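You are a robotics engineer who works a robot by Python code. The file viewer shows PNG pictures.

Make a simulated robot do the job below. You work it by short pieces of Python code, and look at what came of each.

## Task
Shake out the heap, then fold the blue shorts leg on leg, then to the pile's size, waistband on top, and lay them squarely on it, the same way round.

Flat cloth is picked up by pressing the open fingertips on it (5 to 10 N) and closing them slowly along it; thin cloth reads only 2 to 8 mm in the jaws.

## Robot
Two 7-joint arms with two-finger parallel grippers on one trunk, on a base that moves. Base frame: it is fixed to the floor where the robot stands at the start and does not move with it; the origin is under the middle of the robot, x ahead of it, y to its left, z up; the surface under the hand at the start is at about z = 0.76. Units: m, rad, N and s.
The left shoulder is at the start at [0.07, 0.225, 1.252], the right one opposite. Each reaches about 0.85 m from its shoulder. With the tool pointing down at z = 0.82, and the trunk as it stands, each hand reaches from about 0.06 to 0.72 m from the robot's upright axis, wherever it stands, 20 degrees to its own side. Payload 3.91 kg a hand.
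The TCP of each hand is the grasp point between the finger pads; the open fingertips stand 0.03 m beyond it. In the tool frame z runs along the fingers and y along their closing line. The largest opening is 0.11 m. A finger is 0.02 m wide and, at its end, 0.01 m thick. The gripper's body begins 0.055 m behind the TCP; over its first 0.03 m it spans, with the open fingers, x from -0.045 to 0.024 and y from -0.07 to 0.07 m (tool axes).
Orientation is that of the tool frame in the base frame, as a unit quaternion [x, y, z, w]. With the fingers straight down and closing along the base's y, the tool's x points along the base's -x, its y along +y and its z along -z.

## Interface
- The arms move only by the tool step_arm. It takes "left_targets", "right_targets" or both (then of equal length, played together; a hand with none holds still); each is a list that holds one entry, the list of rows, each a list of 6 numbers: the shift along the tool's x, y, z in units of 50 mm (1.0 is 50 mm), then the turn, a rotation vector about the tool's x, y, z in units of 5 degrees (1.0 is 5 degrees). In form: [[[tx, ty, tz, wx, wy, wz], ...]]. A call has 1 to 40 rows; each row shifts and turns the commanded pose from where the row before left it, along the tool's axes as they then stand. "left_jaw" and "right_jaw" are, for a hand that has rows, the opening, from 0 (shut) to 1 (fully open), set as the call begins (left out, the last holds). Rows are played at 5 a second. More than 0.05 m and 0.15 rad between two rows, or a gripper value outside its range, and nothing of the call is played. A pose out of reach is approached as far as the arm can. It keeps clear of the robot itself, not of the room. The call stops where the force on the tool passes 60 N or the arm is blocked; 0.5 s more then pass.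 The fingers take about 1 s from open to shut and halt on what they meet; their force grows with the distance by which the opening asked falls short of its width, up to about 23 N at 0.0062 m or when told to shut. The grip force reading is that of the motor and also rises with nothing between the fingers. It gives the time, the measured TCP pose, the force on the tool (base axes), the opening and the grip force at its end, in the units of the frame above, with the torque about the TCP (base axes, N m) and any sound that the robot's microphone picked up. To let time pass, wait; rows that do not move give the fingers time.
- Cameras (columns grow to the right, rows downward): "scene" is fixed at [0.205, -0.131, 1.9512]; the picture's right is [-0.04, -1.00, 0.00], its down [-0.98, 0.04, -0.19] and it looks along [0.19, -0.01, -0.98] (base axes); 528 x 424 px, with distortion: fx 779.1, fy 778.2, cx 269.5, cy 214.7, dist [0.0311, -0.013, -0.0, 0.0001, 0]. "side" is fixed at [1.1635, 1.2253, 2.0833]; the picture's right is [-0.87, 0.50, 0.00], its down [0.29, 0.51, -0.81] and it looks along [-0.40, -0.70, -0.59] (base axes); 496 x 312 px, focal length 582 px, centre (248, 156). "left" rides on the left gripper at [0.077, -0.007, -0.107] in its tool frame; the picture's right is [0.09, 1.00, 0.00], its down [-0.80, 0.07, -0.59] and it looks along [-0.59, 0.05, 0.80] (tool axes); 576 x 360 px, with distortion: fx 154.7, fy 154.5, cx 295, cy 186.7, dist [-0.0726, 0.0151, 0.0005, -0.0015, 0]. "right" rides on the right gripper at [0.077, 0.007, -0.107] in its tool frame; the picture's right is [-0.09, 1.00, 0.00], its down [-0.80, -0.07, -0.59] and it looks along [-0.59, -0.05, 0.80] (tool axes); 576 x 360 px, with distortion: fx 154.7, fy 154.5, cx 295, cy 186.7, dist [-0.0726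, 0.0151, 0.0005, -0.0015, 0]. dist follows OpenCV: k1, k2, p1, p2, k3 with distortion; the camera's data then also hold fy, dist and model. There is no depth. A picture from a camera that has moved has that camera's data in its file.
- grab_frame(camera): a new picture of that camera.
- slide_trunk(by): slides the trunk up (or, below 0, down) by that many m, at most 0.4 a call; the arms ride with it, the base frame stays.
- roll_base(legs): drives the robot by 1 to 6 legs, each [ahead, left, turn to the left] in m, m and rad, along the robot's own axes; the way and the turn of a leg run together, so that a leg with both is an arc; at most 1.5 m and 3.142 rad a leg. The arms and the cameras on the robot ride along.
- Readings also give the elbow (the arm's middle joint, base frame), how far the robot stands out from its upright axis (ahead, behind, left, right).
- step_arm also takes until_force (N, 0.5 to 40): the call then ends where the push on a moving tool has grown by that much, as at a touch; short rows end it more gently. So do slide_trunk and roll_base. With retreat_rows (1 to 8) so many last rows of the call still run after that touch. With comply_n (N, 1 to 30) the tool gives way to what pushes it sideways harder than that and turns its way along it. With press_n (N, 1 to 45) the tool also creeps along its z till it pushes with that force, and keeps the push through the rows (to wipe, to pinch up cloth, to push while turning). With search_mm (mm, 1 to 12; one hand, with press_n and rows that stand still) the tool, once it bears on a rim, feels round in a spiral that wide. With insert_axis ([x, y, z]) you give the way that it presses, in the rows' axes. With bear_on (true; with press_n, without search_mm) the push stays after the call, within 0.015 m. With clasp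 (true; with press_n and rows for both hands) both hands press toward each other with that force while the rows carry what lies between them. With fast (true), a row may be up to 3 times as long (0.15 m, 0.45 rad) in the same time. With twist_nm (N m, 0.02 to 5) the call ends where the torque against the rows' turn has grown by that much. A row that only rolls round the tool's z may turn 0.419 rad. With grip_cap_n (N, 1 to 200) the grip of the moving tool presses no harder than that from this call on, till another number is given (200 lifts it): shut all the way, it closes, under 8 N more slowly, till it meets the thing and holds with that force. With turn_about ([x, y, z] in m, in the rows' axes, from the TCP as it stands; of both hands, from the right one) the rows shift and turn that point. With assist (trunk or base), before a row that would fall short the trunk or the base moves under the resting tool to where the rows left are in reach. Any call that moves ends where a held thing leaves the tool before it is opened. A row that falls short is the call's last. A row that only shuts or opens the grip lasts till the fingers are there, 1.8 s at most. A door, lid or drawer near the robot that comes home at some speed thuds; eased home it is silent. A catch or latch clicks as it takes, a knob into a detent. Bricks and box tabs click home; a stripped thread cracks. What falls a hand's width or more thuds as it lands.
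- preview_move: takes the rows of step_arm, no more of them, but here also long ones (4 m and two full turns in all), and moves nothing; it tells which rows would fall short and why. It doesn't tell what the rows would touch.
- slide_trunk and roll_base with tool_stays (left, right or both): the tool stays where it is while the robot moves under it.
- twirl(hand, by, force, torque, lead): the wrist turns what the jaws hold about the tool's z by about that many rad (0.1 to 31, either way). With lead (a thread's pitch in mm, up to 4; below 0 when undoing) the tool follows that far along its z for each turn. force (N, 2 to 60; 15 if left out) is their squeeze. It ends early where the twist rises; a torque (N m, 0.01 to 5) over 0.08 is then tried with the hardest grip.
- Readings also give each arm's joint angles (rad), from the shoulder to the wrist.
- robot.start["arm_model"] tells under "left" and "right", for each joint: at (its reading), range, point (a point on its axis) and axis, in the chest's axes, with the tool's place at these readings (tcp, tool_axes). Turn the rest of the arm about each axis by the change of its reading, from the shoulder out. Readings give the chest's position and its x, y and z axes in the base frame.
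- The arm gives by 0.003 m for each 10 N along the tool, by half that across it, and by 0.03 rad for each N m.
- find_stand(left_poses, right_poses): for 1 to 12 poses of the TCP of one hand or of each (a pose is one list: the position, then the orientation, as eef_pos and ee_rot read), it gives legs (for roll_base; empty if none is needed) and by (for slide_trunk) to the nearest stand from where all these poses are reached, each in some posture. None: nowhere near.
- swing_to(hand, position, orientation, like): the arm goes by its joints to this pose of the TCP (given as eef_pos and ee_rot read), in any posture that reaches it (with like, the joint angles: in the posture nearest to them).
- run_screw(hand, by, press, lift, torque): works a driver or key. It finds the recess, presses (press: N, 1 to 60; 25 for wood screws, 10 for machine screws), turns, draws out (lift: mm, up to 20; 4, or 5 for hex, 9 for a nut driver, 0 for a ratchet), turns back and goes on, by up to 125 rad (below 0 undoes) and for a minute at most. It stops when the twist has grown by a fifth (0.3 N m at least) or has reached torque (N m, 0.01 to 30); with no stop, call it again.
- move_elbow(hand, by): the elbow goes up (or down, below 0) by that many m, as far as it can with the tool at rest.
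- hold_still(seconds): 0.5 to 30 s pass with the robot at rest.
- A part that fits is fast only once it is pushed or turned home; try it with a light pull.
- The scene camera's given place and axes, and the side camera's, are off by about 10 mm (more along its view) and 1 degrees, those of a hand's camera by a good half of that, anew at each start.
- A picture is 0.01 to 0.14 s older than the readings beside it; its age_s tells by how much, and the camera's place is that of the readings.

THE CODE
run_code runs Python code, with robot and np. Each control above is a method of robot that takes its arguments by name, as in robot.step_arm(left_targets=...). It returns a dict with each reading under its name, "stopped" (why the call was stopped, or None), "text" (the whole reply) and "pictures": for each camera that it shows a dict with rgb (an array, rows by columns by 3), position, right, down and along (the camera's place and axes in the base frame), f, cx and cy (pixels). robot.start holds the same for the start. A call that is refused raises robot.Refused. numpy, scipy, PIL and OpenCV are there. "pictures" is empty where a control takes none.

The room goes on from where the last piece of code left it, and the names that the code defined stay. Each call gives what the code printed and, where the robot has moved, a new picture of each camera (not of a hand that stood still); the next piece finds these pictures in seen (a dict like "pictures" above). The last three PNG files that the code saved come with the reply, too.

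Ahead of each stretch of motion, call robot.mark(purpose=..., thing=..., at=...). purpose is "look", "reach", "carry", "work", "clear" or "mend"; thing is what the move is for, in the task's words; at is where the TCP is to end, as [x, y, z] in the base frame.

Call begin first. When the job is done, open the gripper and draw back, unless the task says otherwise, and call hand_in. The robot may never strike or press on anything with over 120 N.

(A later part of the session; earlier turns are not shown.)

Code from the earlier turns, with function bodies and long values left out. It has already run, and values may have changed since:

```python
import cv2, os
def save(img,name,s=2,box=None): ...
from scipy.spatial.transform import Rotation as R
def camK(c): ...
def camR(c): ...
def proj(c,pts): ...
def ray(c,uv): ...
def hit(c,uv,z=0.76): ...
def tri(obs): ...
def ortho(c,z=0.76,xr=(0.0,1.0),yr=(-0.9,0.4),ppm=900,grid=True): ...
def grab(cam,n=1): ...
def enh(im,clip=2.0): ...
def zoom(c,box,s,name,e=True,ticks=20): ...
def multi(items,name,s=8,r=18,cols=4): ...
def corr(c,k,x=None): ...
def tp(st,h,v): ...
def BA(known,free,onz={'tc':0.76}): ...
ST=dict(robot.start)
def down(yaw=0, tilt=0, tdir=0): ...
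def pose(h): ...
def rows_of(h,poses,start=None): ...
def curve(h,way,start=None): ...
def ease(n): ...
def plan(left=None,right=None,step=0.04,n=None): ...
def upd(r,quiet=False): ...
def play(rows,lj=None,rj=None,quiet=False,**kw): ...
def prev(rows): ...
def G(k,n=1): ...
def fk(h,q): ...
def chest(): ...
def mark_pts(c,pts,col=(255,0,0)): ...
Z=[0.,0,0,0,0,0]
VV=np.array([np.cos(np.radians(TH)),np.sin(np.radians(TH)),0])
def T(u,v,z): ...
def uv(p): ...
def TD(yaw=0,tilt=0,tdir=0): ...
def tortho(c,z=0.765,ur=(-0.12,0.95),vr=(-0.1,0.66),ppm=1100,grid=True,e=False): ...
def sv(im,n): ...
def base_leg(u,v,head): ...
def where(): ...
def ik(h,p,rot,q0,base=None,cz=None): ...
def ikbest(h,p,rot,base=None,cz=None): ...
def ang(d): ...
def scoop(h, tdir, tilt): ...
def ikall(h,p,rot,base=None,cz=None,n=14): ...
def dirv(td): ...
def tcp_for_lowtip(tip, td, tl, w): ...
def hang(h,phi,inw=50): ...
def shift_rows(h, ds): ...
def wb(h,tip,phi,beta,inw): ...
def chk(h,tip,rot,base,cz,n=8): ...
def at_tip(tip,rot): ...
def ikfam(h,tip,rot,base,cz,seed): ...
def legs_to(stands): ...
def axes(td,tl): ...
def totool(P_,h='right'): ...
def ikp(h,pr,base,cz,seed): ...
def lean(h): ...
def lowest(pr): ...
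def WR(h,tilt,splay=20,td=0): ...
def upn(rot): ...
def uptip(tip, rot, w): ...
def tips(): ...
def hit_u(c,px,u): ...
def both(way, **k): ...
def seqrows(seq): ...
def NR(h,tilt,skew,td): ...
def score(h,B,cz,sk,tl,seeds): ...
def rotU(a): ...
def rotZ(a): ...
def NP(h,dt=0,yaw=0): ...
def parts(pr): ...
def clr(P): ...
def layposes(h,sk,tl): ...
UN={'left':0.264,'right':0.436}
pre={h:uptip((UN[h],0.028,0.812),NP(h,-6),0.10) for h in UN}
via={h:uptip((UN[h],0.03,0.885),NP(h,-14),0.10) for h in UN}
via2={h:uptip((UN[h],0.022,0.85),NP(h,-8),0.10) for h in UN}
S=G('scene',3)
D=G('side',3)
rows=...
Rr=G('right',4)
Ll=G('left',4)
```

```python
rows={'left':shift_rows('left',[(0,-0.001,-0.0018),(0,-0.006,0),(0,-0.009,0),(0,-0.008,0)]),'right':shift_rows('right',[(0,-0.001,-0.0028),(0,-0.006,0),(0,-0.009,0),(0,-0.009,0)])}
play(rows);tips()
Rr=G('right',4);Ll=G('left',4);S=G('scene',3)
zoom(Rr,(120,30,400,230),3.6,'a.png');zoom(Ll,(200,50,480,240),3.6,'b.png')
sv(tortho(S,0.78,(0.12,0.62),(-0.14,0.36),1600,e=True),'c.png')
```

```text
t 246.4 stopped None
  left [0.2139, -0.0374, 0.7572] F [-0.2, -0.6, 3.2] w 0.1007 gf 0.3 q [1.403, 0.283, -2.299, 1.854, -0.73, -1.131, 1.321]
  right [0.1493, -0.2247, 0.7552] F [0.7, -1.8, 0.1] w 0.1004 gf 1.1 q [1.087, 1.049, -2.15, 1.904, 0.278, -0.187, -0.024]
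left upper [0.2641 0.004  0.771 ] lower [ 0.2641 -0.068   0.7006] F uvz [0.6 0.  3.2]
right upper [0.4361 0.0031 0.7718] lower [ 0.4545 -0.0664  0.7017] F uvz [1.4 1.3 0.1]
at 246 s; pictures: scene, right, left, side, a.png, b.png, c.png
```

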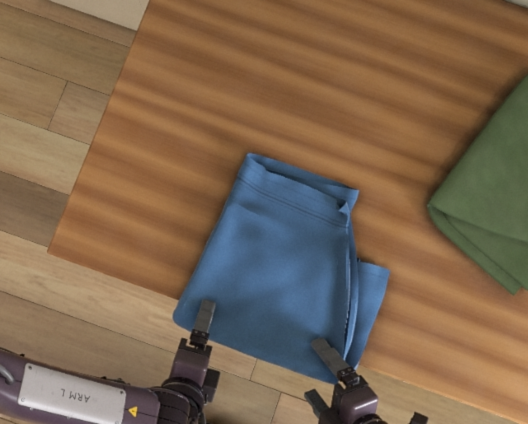

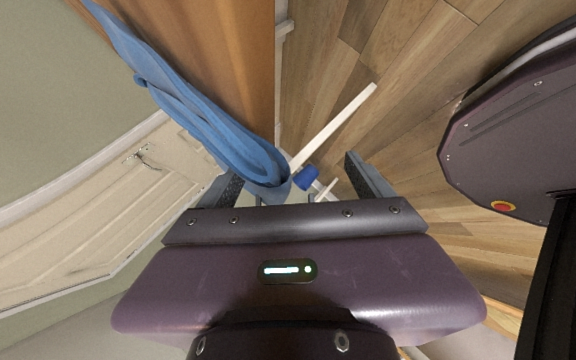

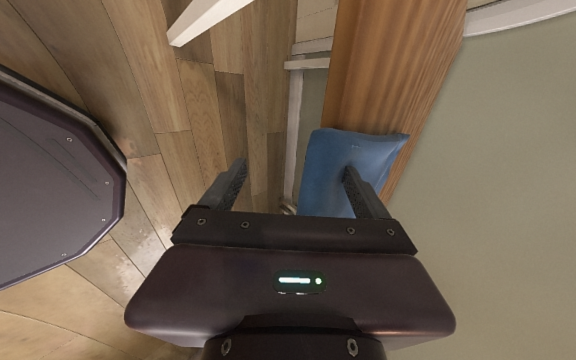

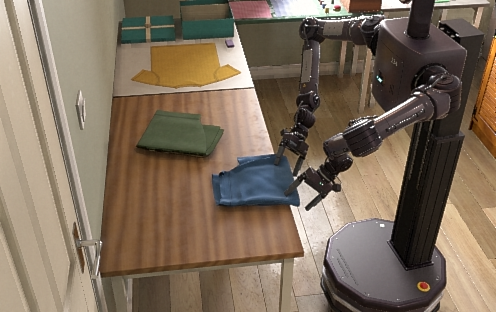

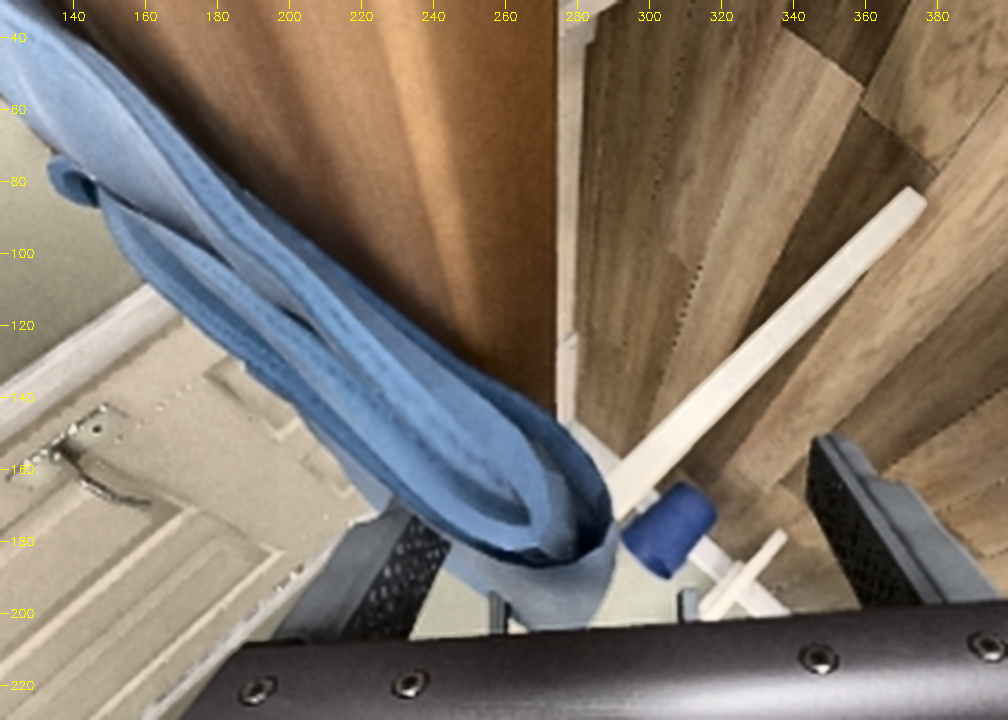

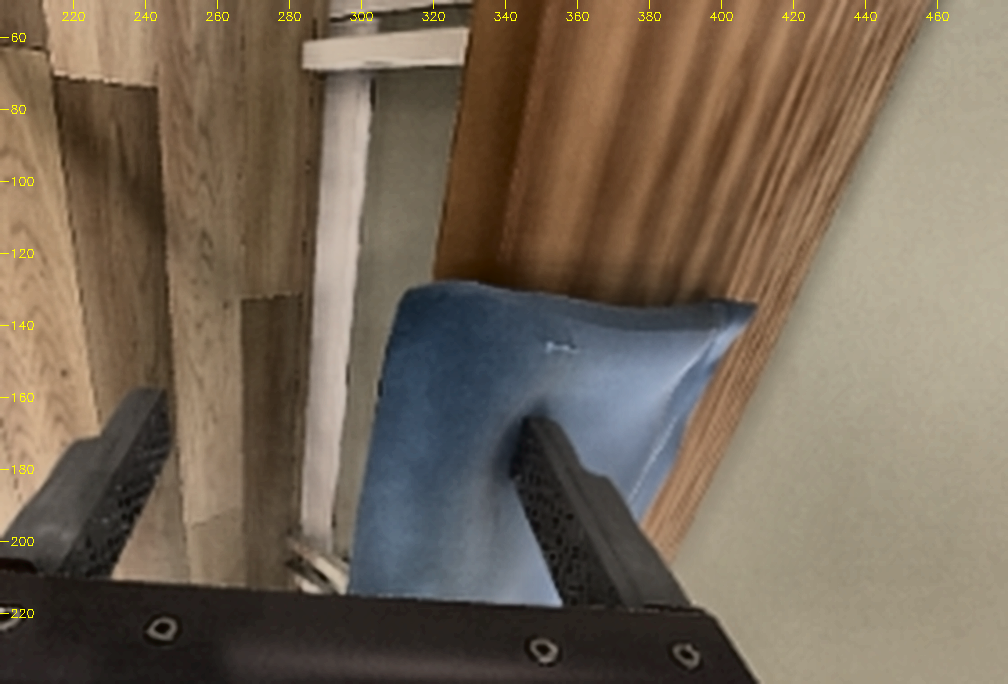

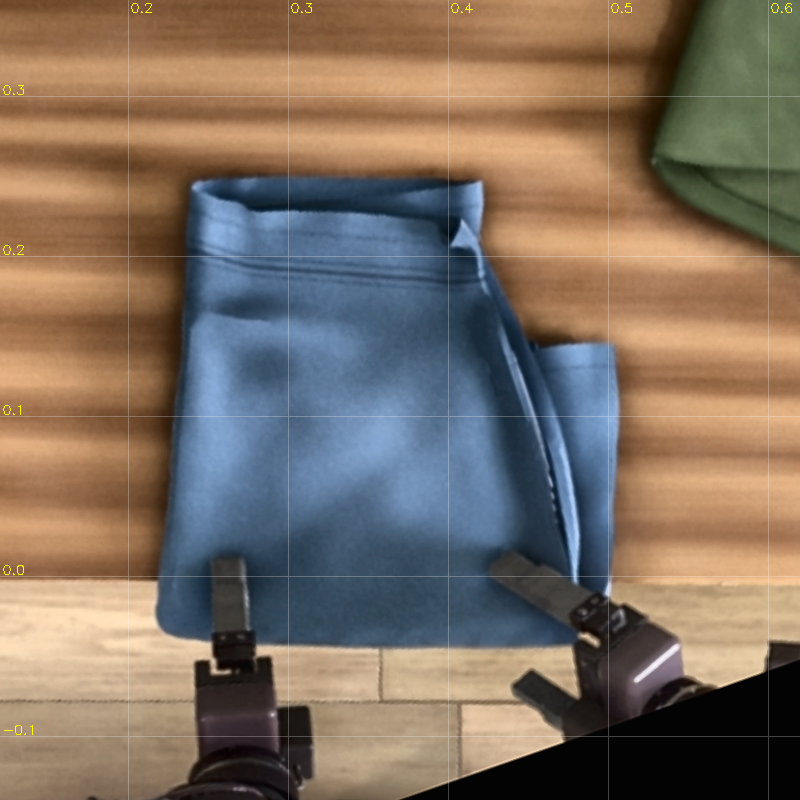

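```python
UN={'left':0.264,'right':0.438}
cl={'left':at_tip((UN['left'],-0.009,0.770),NP('left',5)),'right':at_tip((UN['right'],-0.013,0.771),NP('right',5))}
robot.mark(purpose='reach',thing='fold edge of the blue shorts',at=cl['left'][0].tolist())
v1={h:uptip((UN[h]-(0.003 if h=='right' else 0),0.006,0.786),NP(h,-2),0.10) for h in UN}
rows=plan(left=[v1['left'],cl['left']],right=[v1['right'],cl['right']],n=4)
pv=prev(rows)
if 'every row' in pv['text']:
    play(rows,lj=0.72,rj=0.72,quiet=True);tips()
    play({'left':[Z],'right':[Z]},lj=0,rj=0);tips()
Rr=G('right',4);Ll=G('left',4);S=G('scene',3)
zoom(Rr,(150,30,400,230),4,'a.png');zoom(Ll,(200,50,450,240),4,'b.png')
sv(tortho(S,0.78,(0.12,0.62),(-0.14,0.36),1600,e=True),'c.png')
```

```text
every row is in reach
left upper [0.2641 0.0134 0.8022] lower [ 0.2641 -0.0324  0.7382] F uvz [-0.7 -1.2  3. ]
right upper [0.4302 0.009  0.8037] lower [ 0.4455 -0.0341  0.7389] F uvz [ 4.3 -2.1 -2.6]
t 249.8 stopped None
  left [0.2317, -0.0442, 0.788] F [0.1, -0.1, 4.4] w 0.0077 gf 22.1 q [1.461, 0.251, -2.363, 1.883, -0.646, -1.292, 1.339]
  right [0.1665, -0.2231, 0.7866] F [-1.0, -2.2, -0.7] w 0.0109 gf 23.3 q [1.098, 1.051, -2.173, 1.95, 0.438, -0.248, -0.201]
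left upper [ 0.2642 -0.0071  0.774 ] lower [ 0.2642 -0.0116  0.7677] F uvz [0.1 0.1 4.4]
right upper [ 0.4366 -0.01    0.7754] lower [ 0.4387 -0.016   0.7665] F uvz [ 2.4 -0.1 -0.7]
at 250 s; pictures: scene, right, left, side, a.png, b.png, c.png
```

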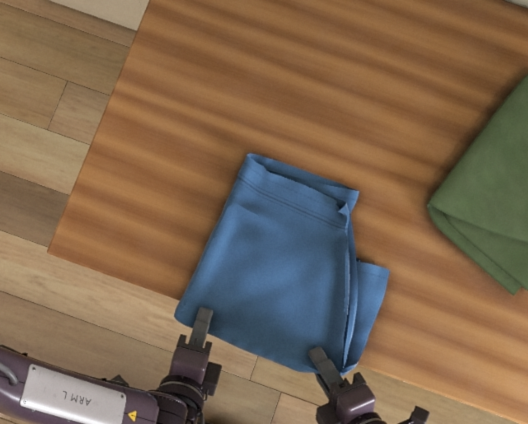

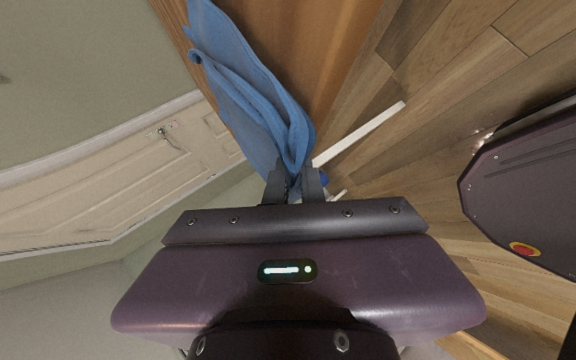

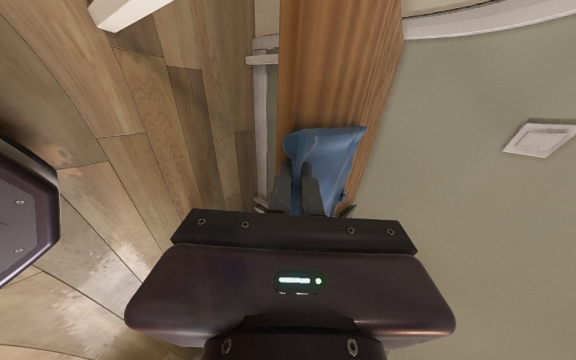

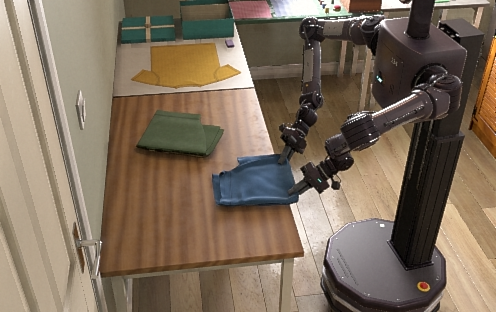

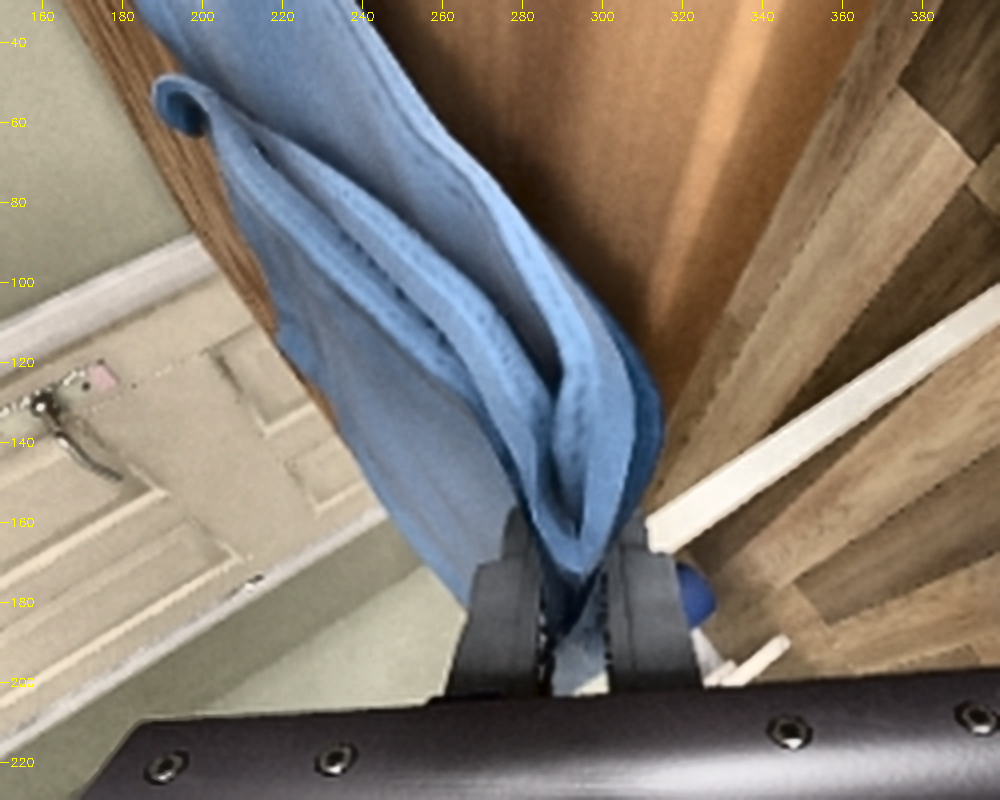

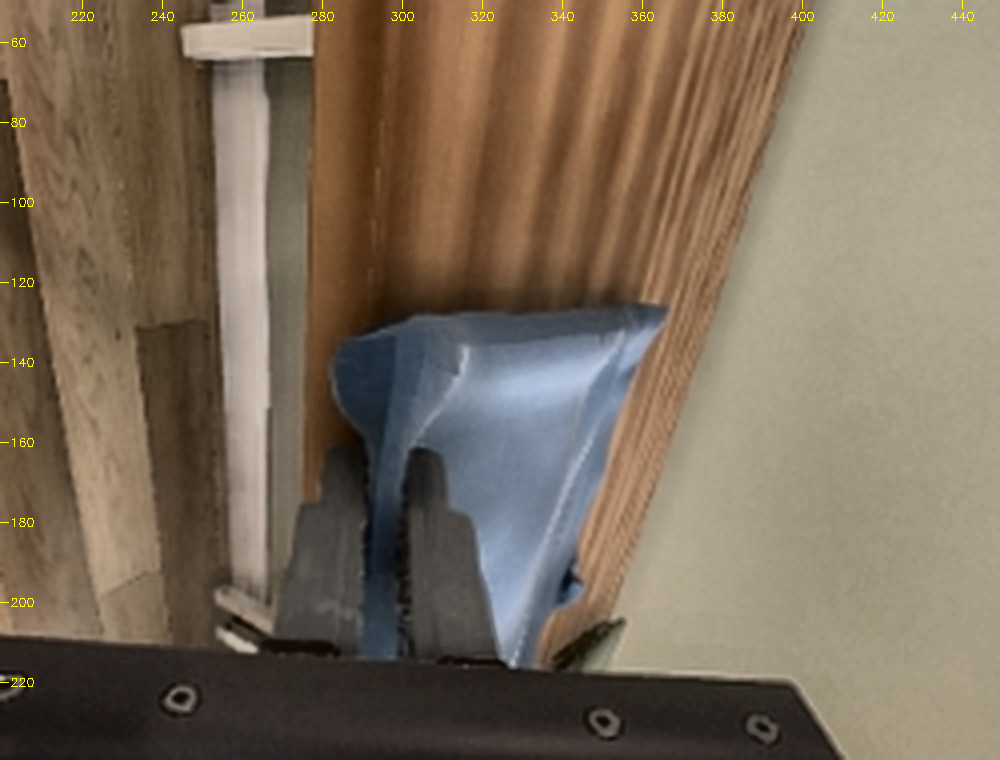

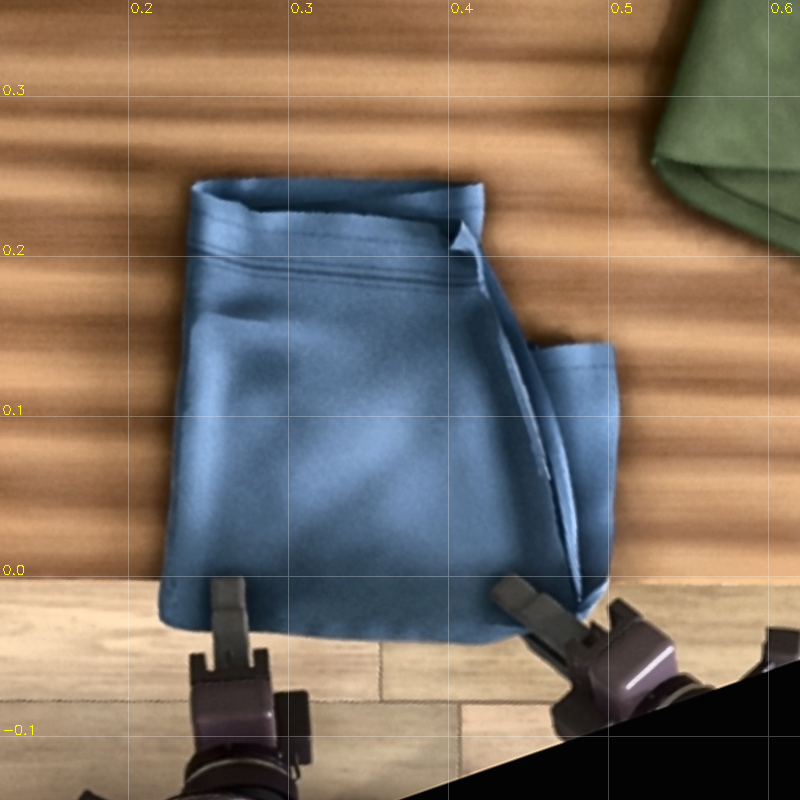

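```python
def both2(way,**k):
    return plan(**{h:[at_tip((UN[h],v+(-0.004 if h=='right' else 0),z),NP(h,t)) for v,z,t in way] for h in UN},**k)
robot.mark(purpose='carry',thing='folded blue shorts',at=at_tip((UN['left'],0.12,1.10),NP('left',0))[0].tolist())
rows=both2([(-0.008,0.80,4),(0.025,0.89,-2),(0.085,1.0,-2),(0.12,1.10,0)],step=0.024)
pv=prev(rows)
if 'every row' in pv['text']:
    play(rows);tips()
Rr=G('right',1);Ll=G('left',1);D=G('side',2)
zoom(Rr,(200,0,480,230),3.6,'a.png');zoom(Ll,(100,20,380,240),3.6,'b.png');zoom(D,(190,60,330,220),6,'c.png')
```

```text
every row is in reach
t 253.8 stopped None
  left [0.3551, -0.0937, 1.1176] F [-1.3, 0.2, 1.5] w 0.0076 gf 21.3 q [2.068, 0.405, -1.808, 1.829, -1.272, -0.433, 1.316]
  right [0.2881, -0.271, 1.1169] F [-1.7, -2.5, -4.1] w 0.0108 gf 23.3 q [1.881, 1.168, -1.728, 2.023, -0.667, 0.042, 0.545]
left upper [0.2653 0.1243 1.1011] lower [0.2653 0.1194 1.0953] F uvz [ 0.3 -1.3  1.5]
right upper [0.4371 0.1197 1.104 ] lower [0.4391 0.113  1.0958] F uvz [ 2.9 -0.7 -4.1]
at 255 s; pictures: scene, right, left, side, a.png, b.png, c.png
```

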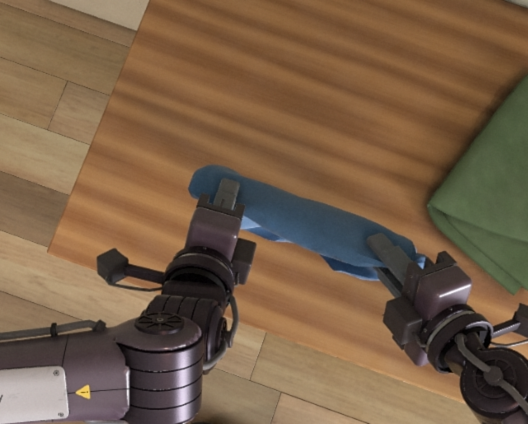

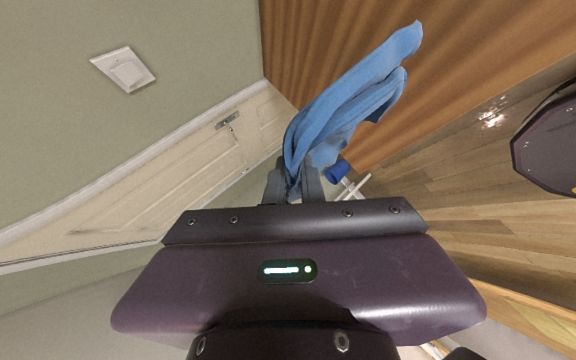

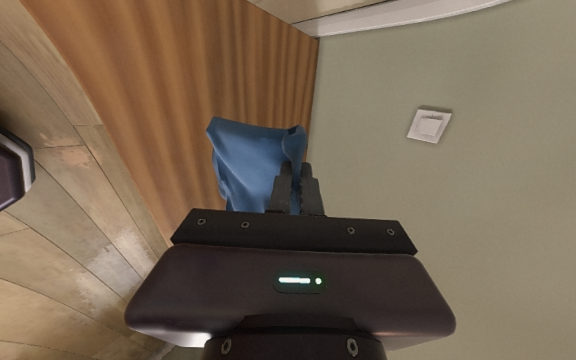

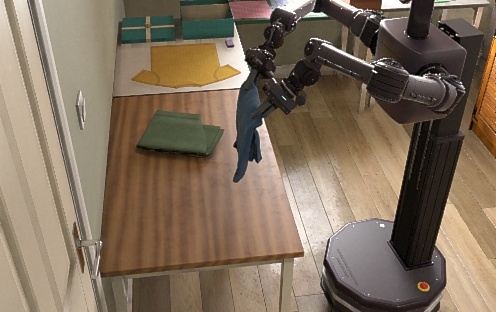

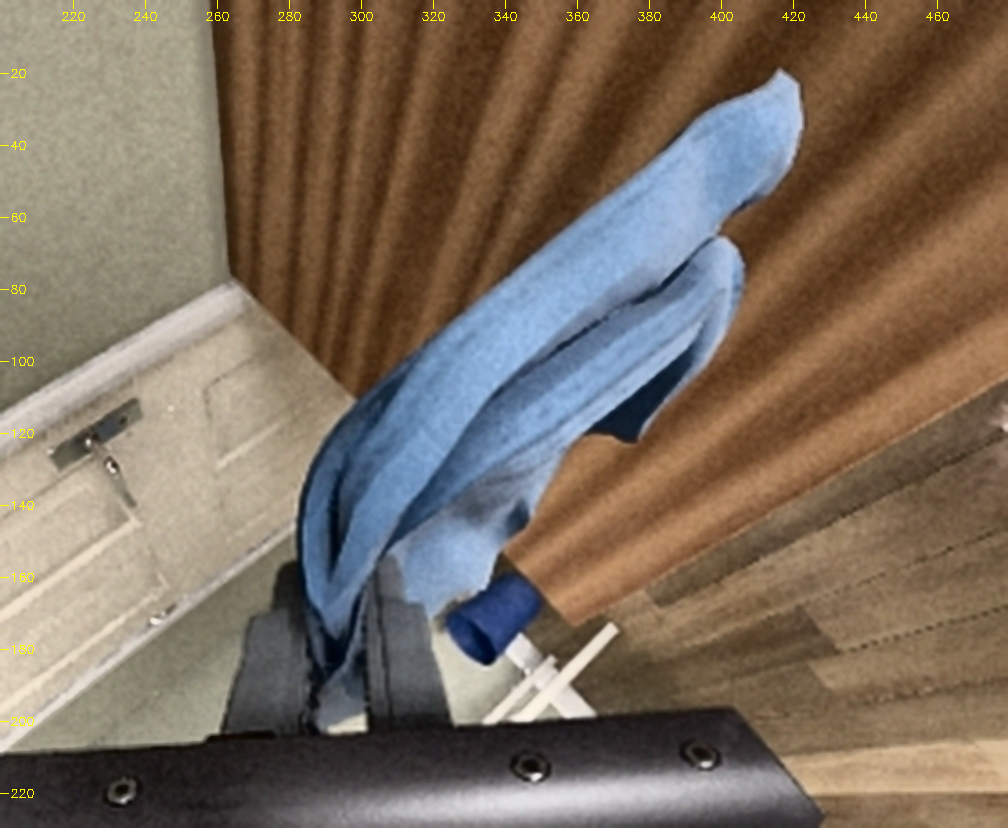

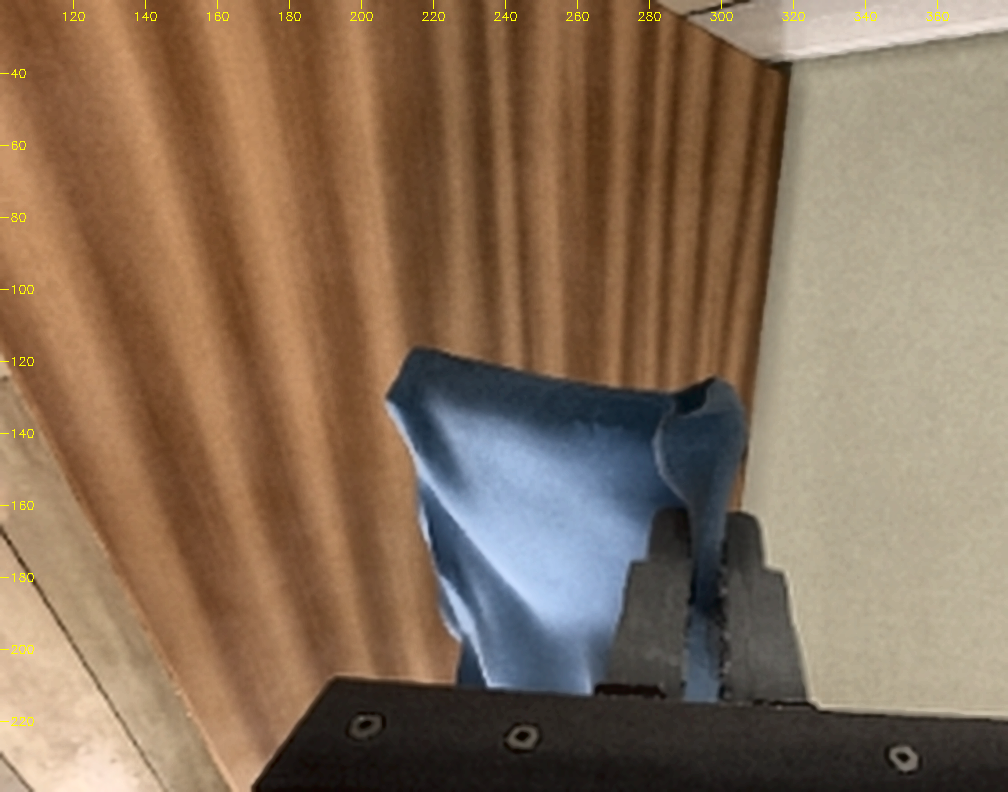

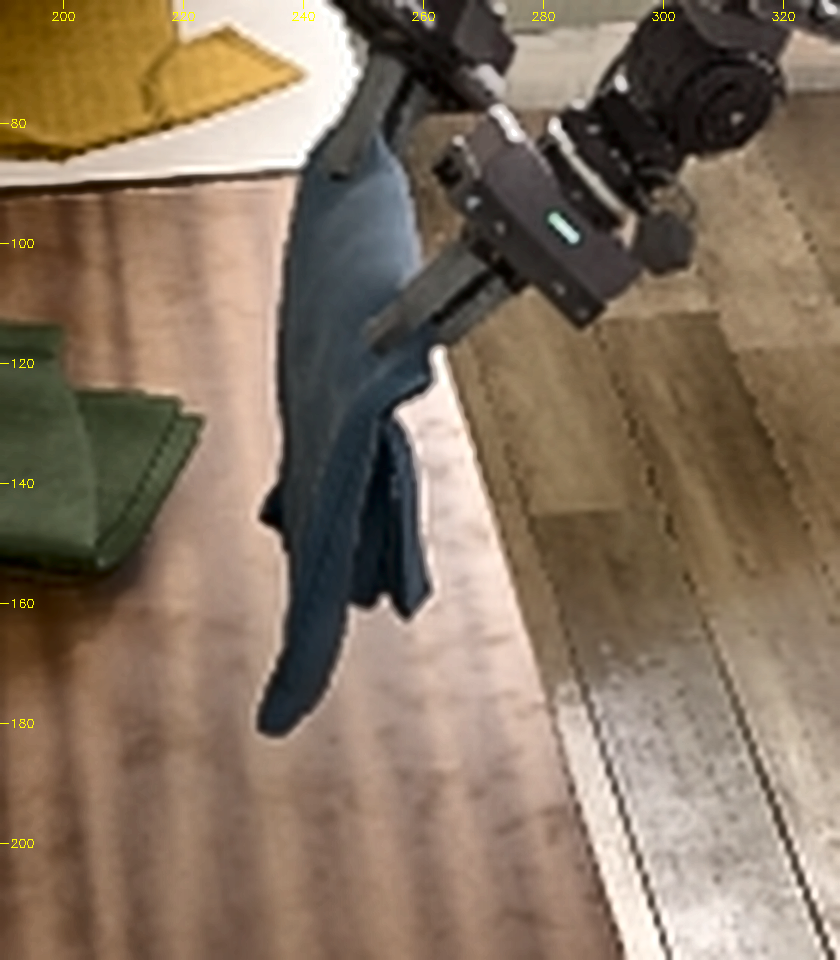

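```python
D=G('side',6);S=G('scene',4)
print('hang',hit_u(D,(235,182),0.24).round(3),hit_u(D,(258,162),0.24).round(3),hit_u(D,(250,160),0.25).round(3))
blue=np.array([(0.219,-0.036),(0.487,-0.044),(0.238,0.243),(0.420,0.236),(0.505,0.146)])
pile=np.array([(0.610,0.519),(0.528,0.256),(0.863,0.430),(0.802,0.253),(0.695,0.175)])
bm,pm=blue.mean(0),pile.mean(0);Hh=(blue-bm).T@(pile-pm);ang=np.arctan2(Hh[0,1]-Hh[1,0],Hh[0,0]+Hh[1,1])
Rm=np.array([[np.cos(ang),-np.sin(ang)],[np.sin(ang),np.cos(ang)]]);f=lambda p:(np.array(p)-bm)@Rm.T+pm
print(np.degrees(ang),(f(blue)-pile).round(3));print(f([(0.264,-0.009),(0.4377,-0.013)]).round(4))
im=tortho(D,0.79,(0.45,0.95),(0.1,0.6),1800,e=True)
def mk(im,P,col,ur=0.45,v1=0.6,ppm=1800):
    for p in P: cv2.circle(im,(int((p[0]-ur)*ppm),int((v1-p[1])*ppm)),5,col,2)
mk(im,pile,(255,0,0));mk(im,f(blue),(0,120,255));sv(im,'a.png')
im=tortho(S,0.79,(0.45,0.95),(0.1,0.6),1800,e=True);mk(im,pile,(255,0,0));mk(im,f(blue),(0,120,255));sv(im,'b.png')
```

```text
hang [0.24  0.183 0.869] [0.24  0.106 0.944] [0.25  0.131 0.947]
-105.66746348647025 [[-0.008 -0.004]
 [-0.006  0.003]
 [ 0.002 -0.009]
 [ 0.007 -0.005]
 [ 0.005  0.015]]
[[0.6156 0.4642]
 [0.5649 0.298 ]]
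at 255 s; pictures: a.png, b.png
```

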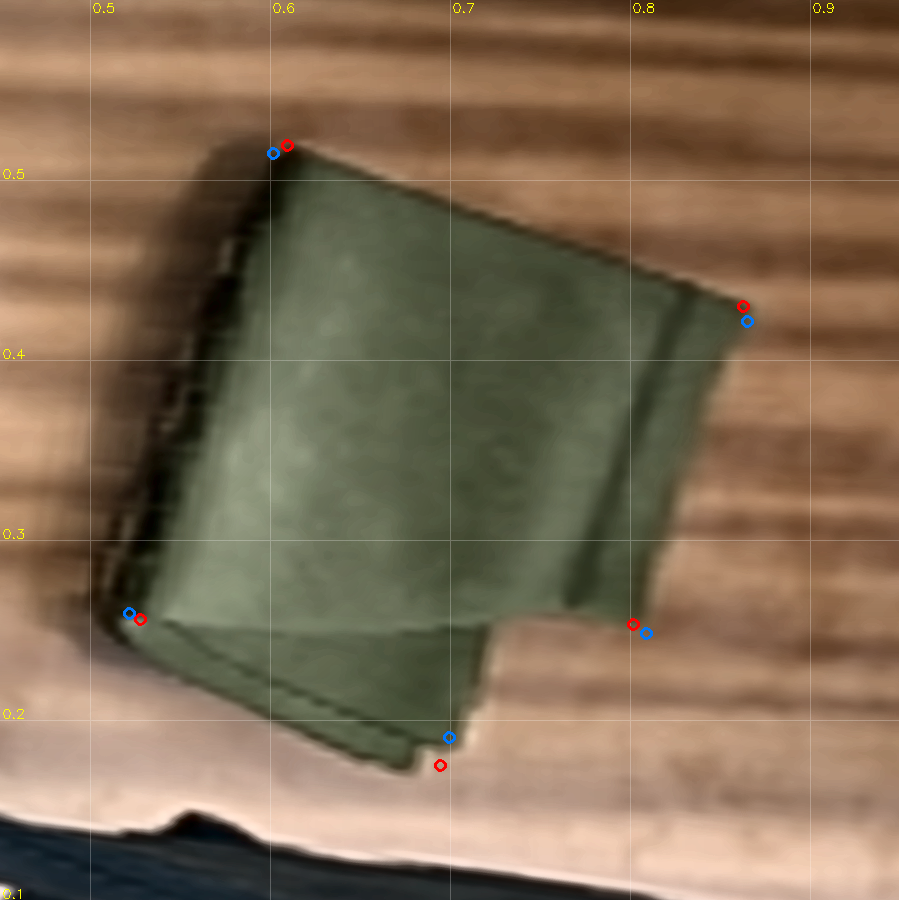

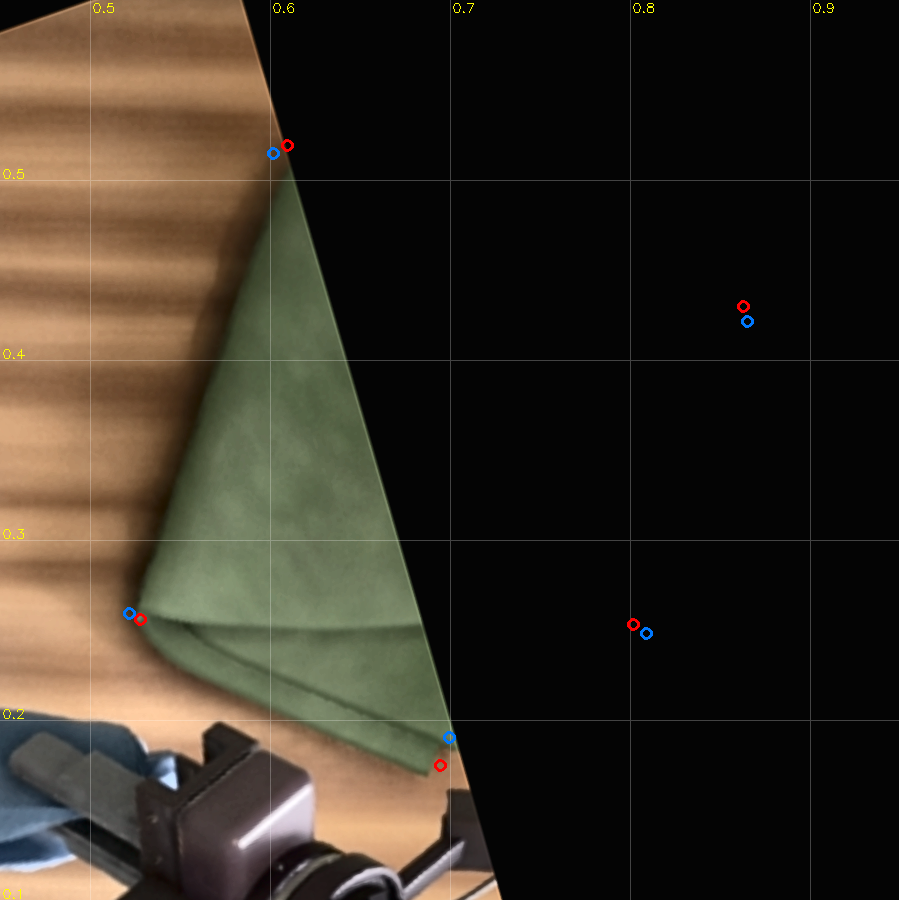

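```python
YF=-105.7;Wd=dirv(YF)
MID=np.array([0.5905,0.3815]);HALF={'left':np.array([-0.0868,0.002]),'right':np.array([0.0868,-0.002])}
def rot2(a): a=np.radians(a);return np.array([[np.cos(a),-np.sin(a)],[np.sin(a),np.cos(a)]])
def BP(h,m,z,yaw,dt,tw=0):
    p=np.array(m)+rot2(yaw)@HALF[h]
    return at_tip((p[0],p[1],z),NP(h,dt,yaw+(tw if h=='left' else 0)))
lay=[(0.232,1.075,6),(0.222,1.03,5),(0.172,0.951,2),(0.09,0.878,-4),(0.03,0.828,-9),(0,0.809,-11)]
for B in[(0.297,-0.2,-41),(0.29,-0.2,-38),(0.30,-0.19,-44)]:
    print(B)
    dh=B[2]-7.1;m0=np.array(B[:2])+rot2(dh)@(np.array([0.351,0.119])-[0.386,-0.48]);m1=MID+0.232*Wd
    for h in UN:
        q=ST[h+'_joint angles'];out=[]
        P=[BP(h,m0+(m1-m0)*s,1.10-0.025*s,dh+(YF-dh)*s,6*s,7*s) for s in(0,0.33,0.66)]+[BP(h,MID+d*Wd,z,YF,t,7) for d,z,t in lay]
        for i,pr in enumerate(P):
            q,s=ikp(h,pr,B,1.21,q)
            if i in(1,3,5,8):print('  ',h,i,s)
for h in UN:
    b,c=parts(BP(h,MID,0.809,YF,-11,7));print(h,'body minz',b[:,2].min().round(3),b[b[:,2].argmin()].round(3),'cam minz',c[:,2].min().round(3),'max v',c[:,1].max().round(3))
```

```text
(0.297, -0.2, -41)
   left 1 e0.000 [1.96, 0.51, -1.87, 1.64, -0.83, -0.34, 0.73] el [0.24, 0.28, 1.31]
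   left 3 e0.000 [1.73, 0.17, -1.96, 0.68, -0.37, 0.53, 0.06] el [0.34, 0.25, 1.25]
   left 5 e0.000 [1.58, 0.32, -2.01, 0.83, -0.28, 0.44, -0.03] el [0.31, 0.27, 1.21]
   left 8 e0.000 [1.49, 0.57, -2.17, 0.98, -0.27, 0.44, -0.19] el [0.23, 0.3, 1.18]
   right 1 e0.000 [1.87, 1.04, -1.74, 2.08, -0.73, -0.37, 0.84] el [0.81, -0.33, 1.26]
   right 3 e0.000 [1.92, 0.28, -1.85, 1.64, -1.43, -0.71, 1.92] el [0.74, -0.12, 1.31]
   right 5 e0.000 [1.7, 0.1, -1.96, 1.54, -1.35, -0.83, 2.09] el [0.72, -0.07, 1.24]
   right 8 e0.000 [1.35, -0.3, -1.99, 1.12, -1.15, -0.89, 2.13] el [0.61, -0.02, 1.14]
(0.29, -0.2, -38)
   left 1 e0.000 [1.96, 0.47, -1.86, 1.62, -0.82, -0.33, 0.73] el [0.22, 0.27, 1.31]
   left 3 e0.000 [1.68, -0.03, -2.0, 0.42, -0.36, 0.65, 0.07] el [0.36, 0.22, 1.24]
   left 5 e0.000 [1.55, 0.16, -2.0, 0.65, -0.3, 0.52, -0.04] el [0.32, 0.25, 1.2]
   left 8 e0.000 [1.46, 0.45, -2.15, 0.86, -0.29, 0.48, -0.2] el [0.24, 0.28, 1.17]
   right 1 e0.000 [1.87, 1.08, -1.74, 2.09, -0.74, -0.37, 0.83] el [0.81, -0.32, 1.25]
   right 3 e0.000 [1.95, 0.36, -1.9, 1.69, -1.43, -0.7, 1.95] el [0.74, -0.12, 1.31]
   right 5 e0.000 [1.73, 0.17, -1.99, 1.59, -1.36, -0.82, 2.13] el [0.72, -0.07, 1.25]
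   right 8 e0.000 [1.39, -0.25, -2.03, 1.18, -1.18, -0.86, 2.22] el [0.61, -0.0, 1.15]
(0.3, -0.19, -44)
   left 1 e0.000 [1.97, 0.54, -1.87, 1.68, -0.84, -0.35, 0.74] el [0.26, 0.29, 1.31]
   left 3 e0.000 [1.76, 0.32, -1.95, 0.87, -0.38, 0.44, 0.08] el [0.33, 0.28, 1.26]
   left 5 e0.000 [1.61, 0.45, -2.01, 1.0, -0.28, 0.36, -0.02] el [0.3, 0.3, 1.21]
   left 8 e0.000 [1.52, 0.69, -2.19, 1.11, -0.26, 0.38, -0.19] el [0.23, 0.32, 1.19]
   right 1 e0.000 [1.86, 1.02, -1.74, 2.08, -0.73, -0.37, 0.85] el [0.8, -0.34, 1.26]
   right 3 e0.000 [1.9, 0.24, -1.82, 1.64, -1.43, -0.72, 1.9] el [0.74, -0.13, 1.3]
   right 5 e0.000 [1.69, 0.05, -1.93, 1.54, -1.35, -0.85, 2.07] el [0.72, -0.08, 1.24]
   right 8 e0.000 [1.28, -0.3, -1.91, 1.13, -1.13, -0.99, 2.02] el [0.62, -0.03, 1.13]
left body minz 0.826 [0.502 0.429 0.826] cam minz 0.886 max v 0.568
right body minz 0.808 [0.471 0.234 0.808] cam minz 0.827 max v 0.188
at 255 s; pictures: none, as the robot has not moved
```

```python
robot.mark(purpose='carry',thing='folded blue shorts onto the pile',at=BP('left',MID+0.232*Wd,1.075,YF,6,7)[0].tolist())
upd(robot.roll_base(legs=legs_to([(0.29,-0.2,-40)])),True);where();tips()
def bundle_now():
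    a,b=[uv(tp(ST,h,[0,0,0.03])) for h in('left','right')];d=b-a
    return (a+b)[:2]/2,(a[2]+b[2])/2,np.degrees(np.arctan2(d[1],d[0]))+1.32,np.hypot(*d[:2])
m0,z0,y0,sep=bundle_now();print(m0,z0,y0,sep)
m1=MID+0.232*Wd
turn={h:[BP(h,m0+(m1-m0)*s,z0+(1.075-z0)*s**2,y0+(YF-y0)*s,6*s,7*s) for s in ease(14)] for h in UN}
layP={h:[BP(h,MID+d*Wd,z,YF,t,7) for d,z,t in lay[1:]] for h in UN}
pv=prev({h:rows_of(h,turn[h]+layP[h]) for h in UN})
```

```text
base uv [ 0.29  -0.197] head -40.5 chest z 1.209 L [0.636 0.277 1.119] R [0.764 0.138 1.119]
left upper [0.6529 0.2964 1.1023] lower [0.6494 0.2932 1.0967] F uvz [-0.5 -1.6  0.6]
right upper [0.7645 0.1659 1.1057] lower [0.761  0.16   1.0975] F uvz [ 2.6 -1.5 -5. ]
[0.70693656 0.2288496 ] 1.1005622813394553 -48.42367311753549 0.1727448626214602
every row is in reach
at 259 s; pictures: scene, right, left, side
```

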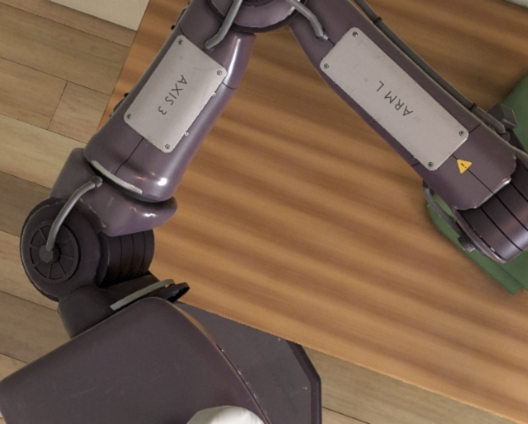

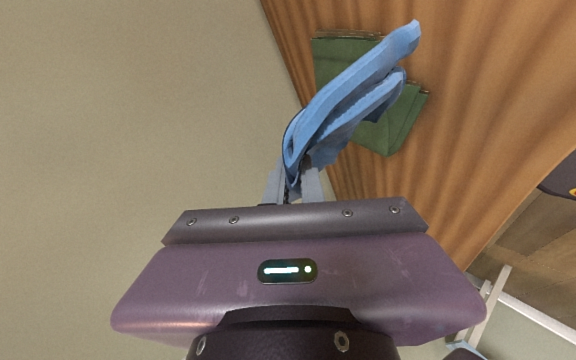

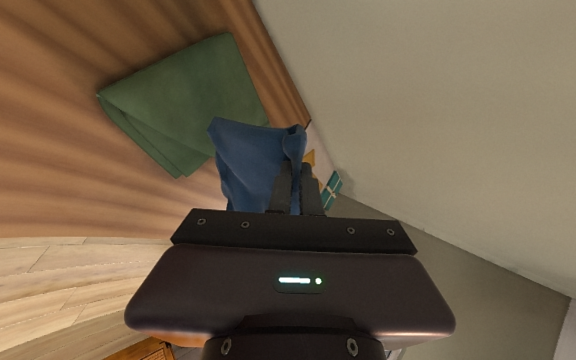

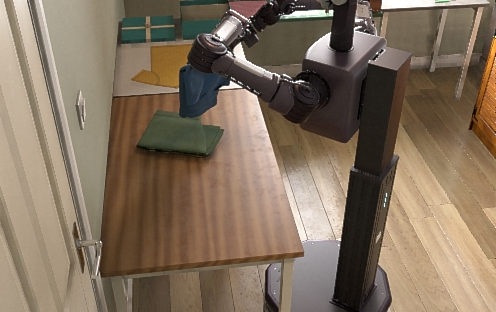

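```python
Ll=G('left',4);Rr=G('right',4)
def ov(c,P,z,box,s,name):
    im=np.ascontiguousarray(enh(cv2.resize(c['rgb'][box[1]:box[3],box[0]:box[2]],None,fx=s,fy=s,interpolation=cv2.INTER_LANCZOS4)))
    for p,zz in zip(P,z):
        a=proj(c,T(p[0],p[1],zz)[None])[0];cv2.circle(im,(int((a[0]-box[0]+0.5)*s),int((a[1]-box[1]+0.5)*s)),5,(255,0,0),2)
    sv(im,name)
zs=[0.785,0.785,0.78,0.78,0.775]
ov(Ll,pile,zs,(80,15,320,215),4.5,'a.png');ov(Rr,pile,zs,(270,5,460,180),5,'b.png')
```

```text
at 260 s; pictures: a.png, b.png
```

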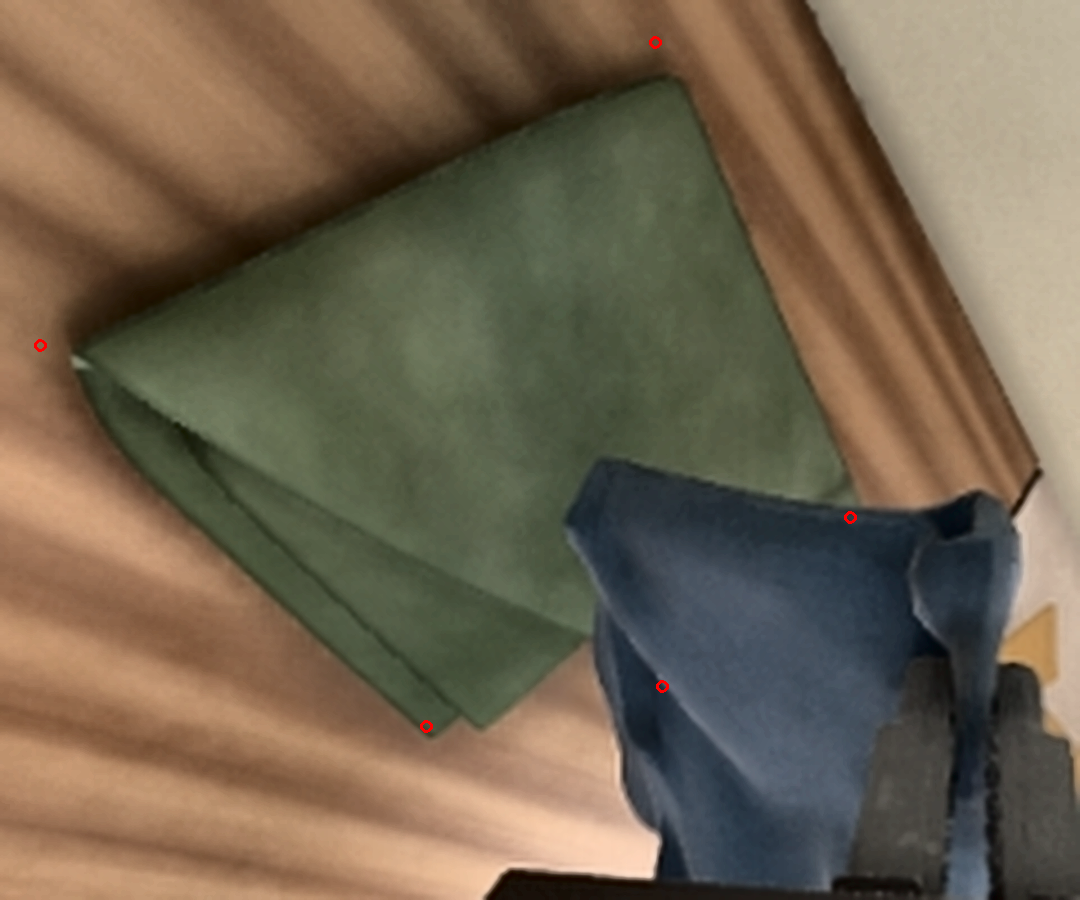

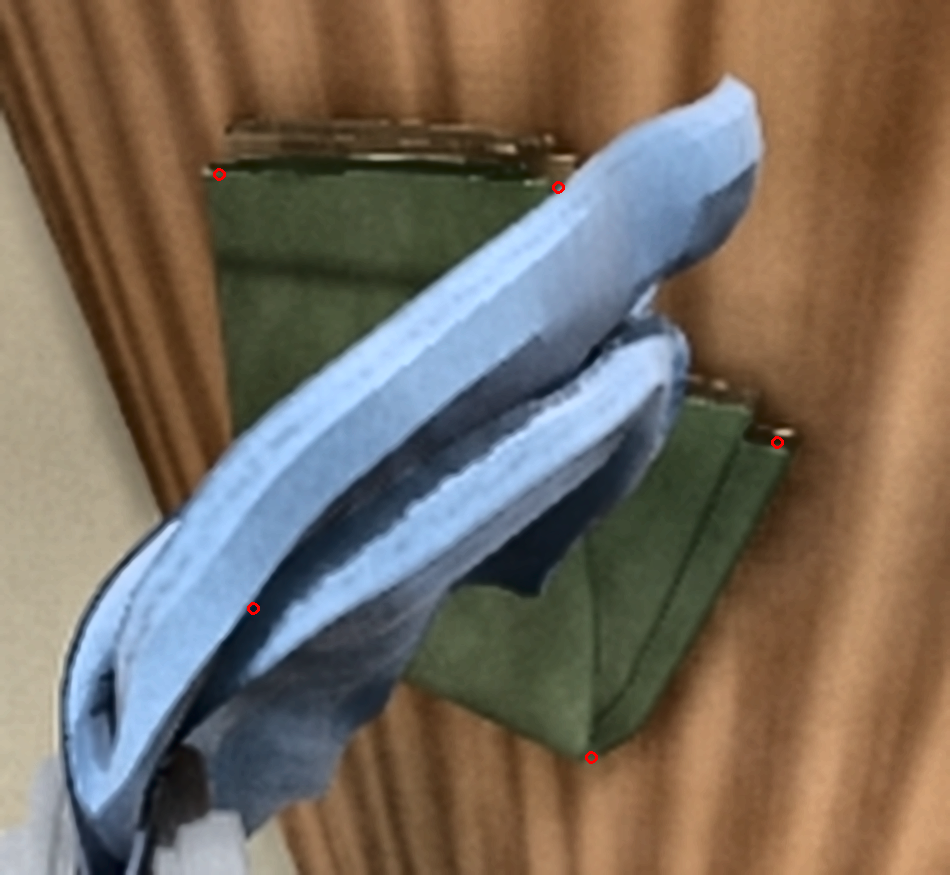

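```python
for c,nm,pts in[(Ll,'L',[(97,95),(230,32),(176,179),(187,176)]),(Rr,'R',[(311,39),(387,156),(428,95),(419,86)])]:
    print(nm,uv(np.array(c['position'])).round(3),[uv(p).round(3).tolist() for p in np.array(hit(c,pts,0.782)).reshape(-1,3)])
print('A',uv(tri([(Ll,(97,95)),(Rr,(387,156))])[0]).round(3),'leg',uv(tri([(Ll,(176,179)),(Rr,(428,95))])[0]).round(3))
# the wall's foot line seen by both hand cameras
print('wall L',[uv(p).round(3).tolist() for p in np.array(hit(Ll,[(260,16),(310,119)],0.76)).reshape(-1,3)],'wall R',[uv(p).round(3).tolist() for p in np.array(hit(Rr,[(270,25),(303,108)],0.76)).reshape(-1,3)])
S=G('scene',3);D=G('side',3)
cp,cM=chest();im=np.ascontiguousarray(cv2.resize(S['rgb'],None,fx=2,fy=2,interpolation=cv2.INTER_CUBIC));im2=np.ascontiguousarray(cv2.resize(D['rgb'][0:200,130:400],None,fx=4,fy=4,interpolation=cv2.INTER_CUBIC))
for h in UN:
    t,M,pp,ax=fk(h,np.array(ST[h+'_joint angles']))
    for p in list(cp+pp@cM.T)+[tp(ST,h,[0,0,0.03])]:
        a=proj(S,p[None])[0];cv2.circle(im,(int((a[0]+.5)*2),int((a[1]+.5)*2)),4,(255,255,0),2)
        a=proj(D,p[None])[0];cv2.circle(im2,(int((a[0]-130+.5)*4),int((a[1]+.5)*4)),4,(255,255,0),2)
sv(im,'a.png');sv(im2,'b.png')
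```

```text
L [0.521 0.266 1.189] [[0.536, 0.257, 0.782], [0.625, 0.519, 0.782], [0.699, 0.171, 0.782], [0.717, 0.187, 0.782]]
R [0.839 0.032 1.152] [[0.866, 0.436, 0.782], [0.525, 0.26, 0.782], [0.693, 0.167, 0.782], [0.712, 0.183, 0.782]]
A [0.534 0.256 0.792] leg [0.696 0.169 0.784]
wall L [[0.66, 0.634, 0.76], [1.05, 0.625, 0.76]] wall R [[0.963, 0.624, 0.76], [0.676, 0.624, 0.76]]
at 260 s; pictures: a.png, b.png
```

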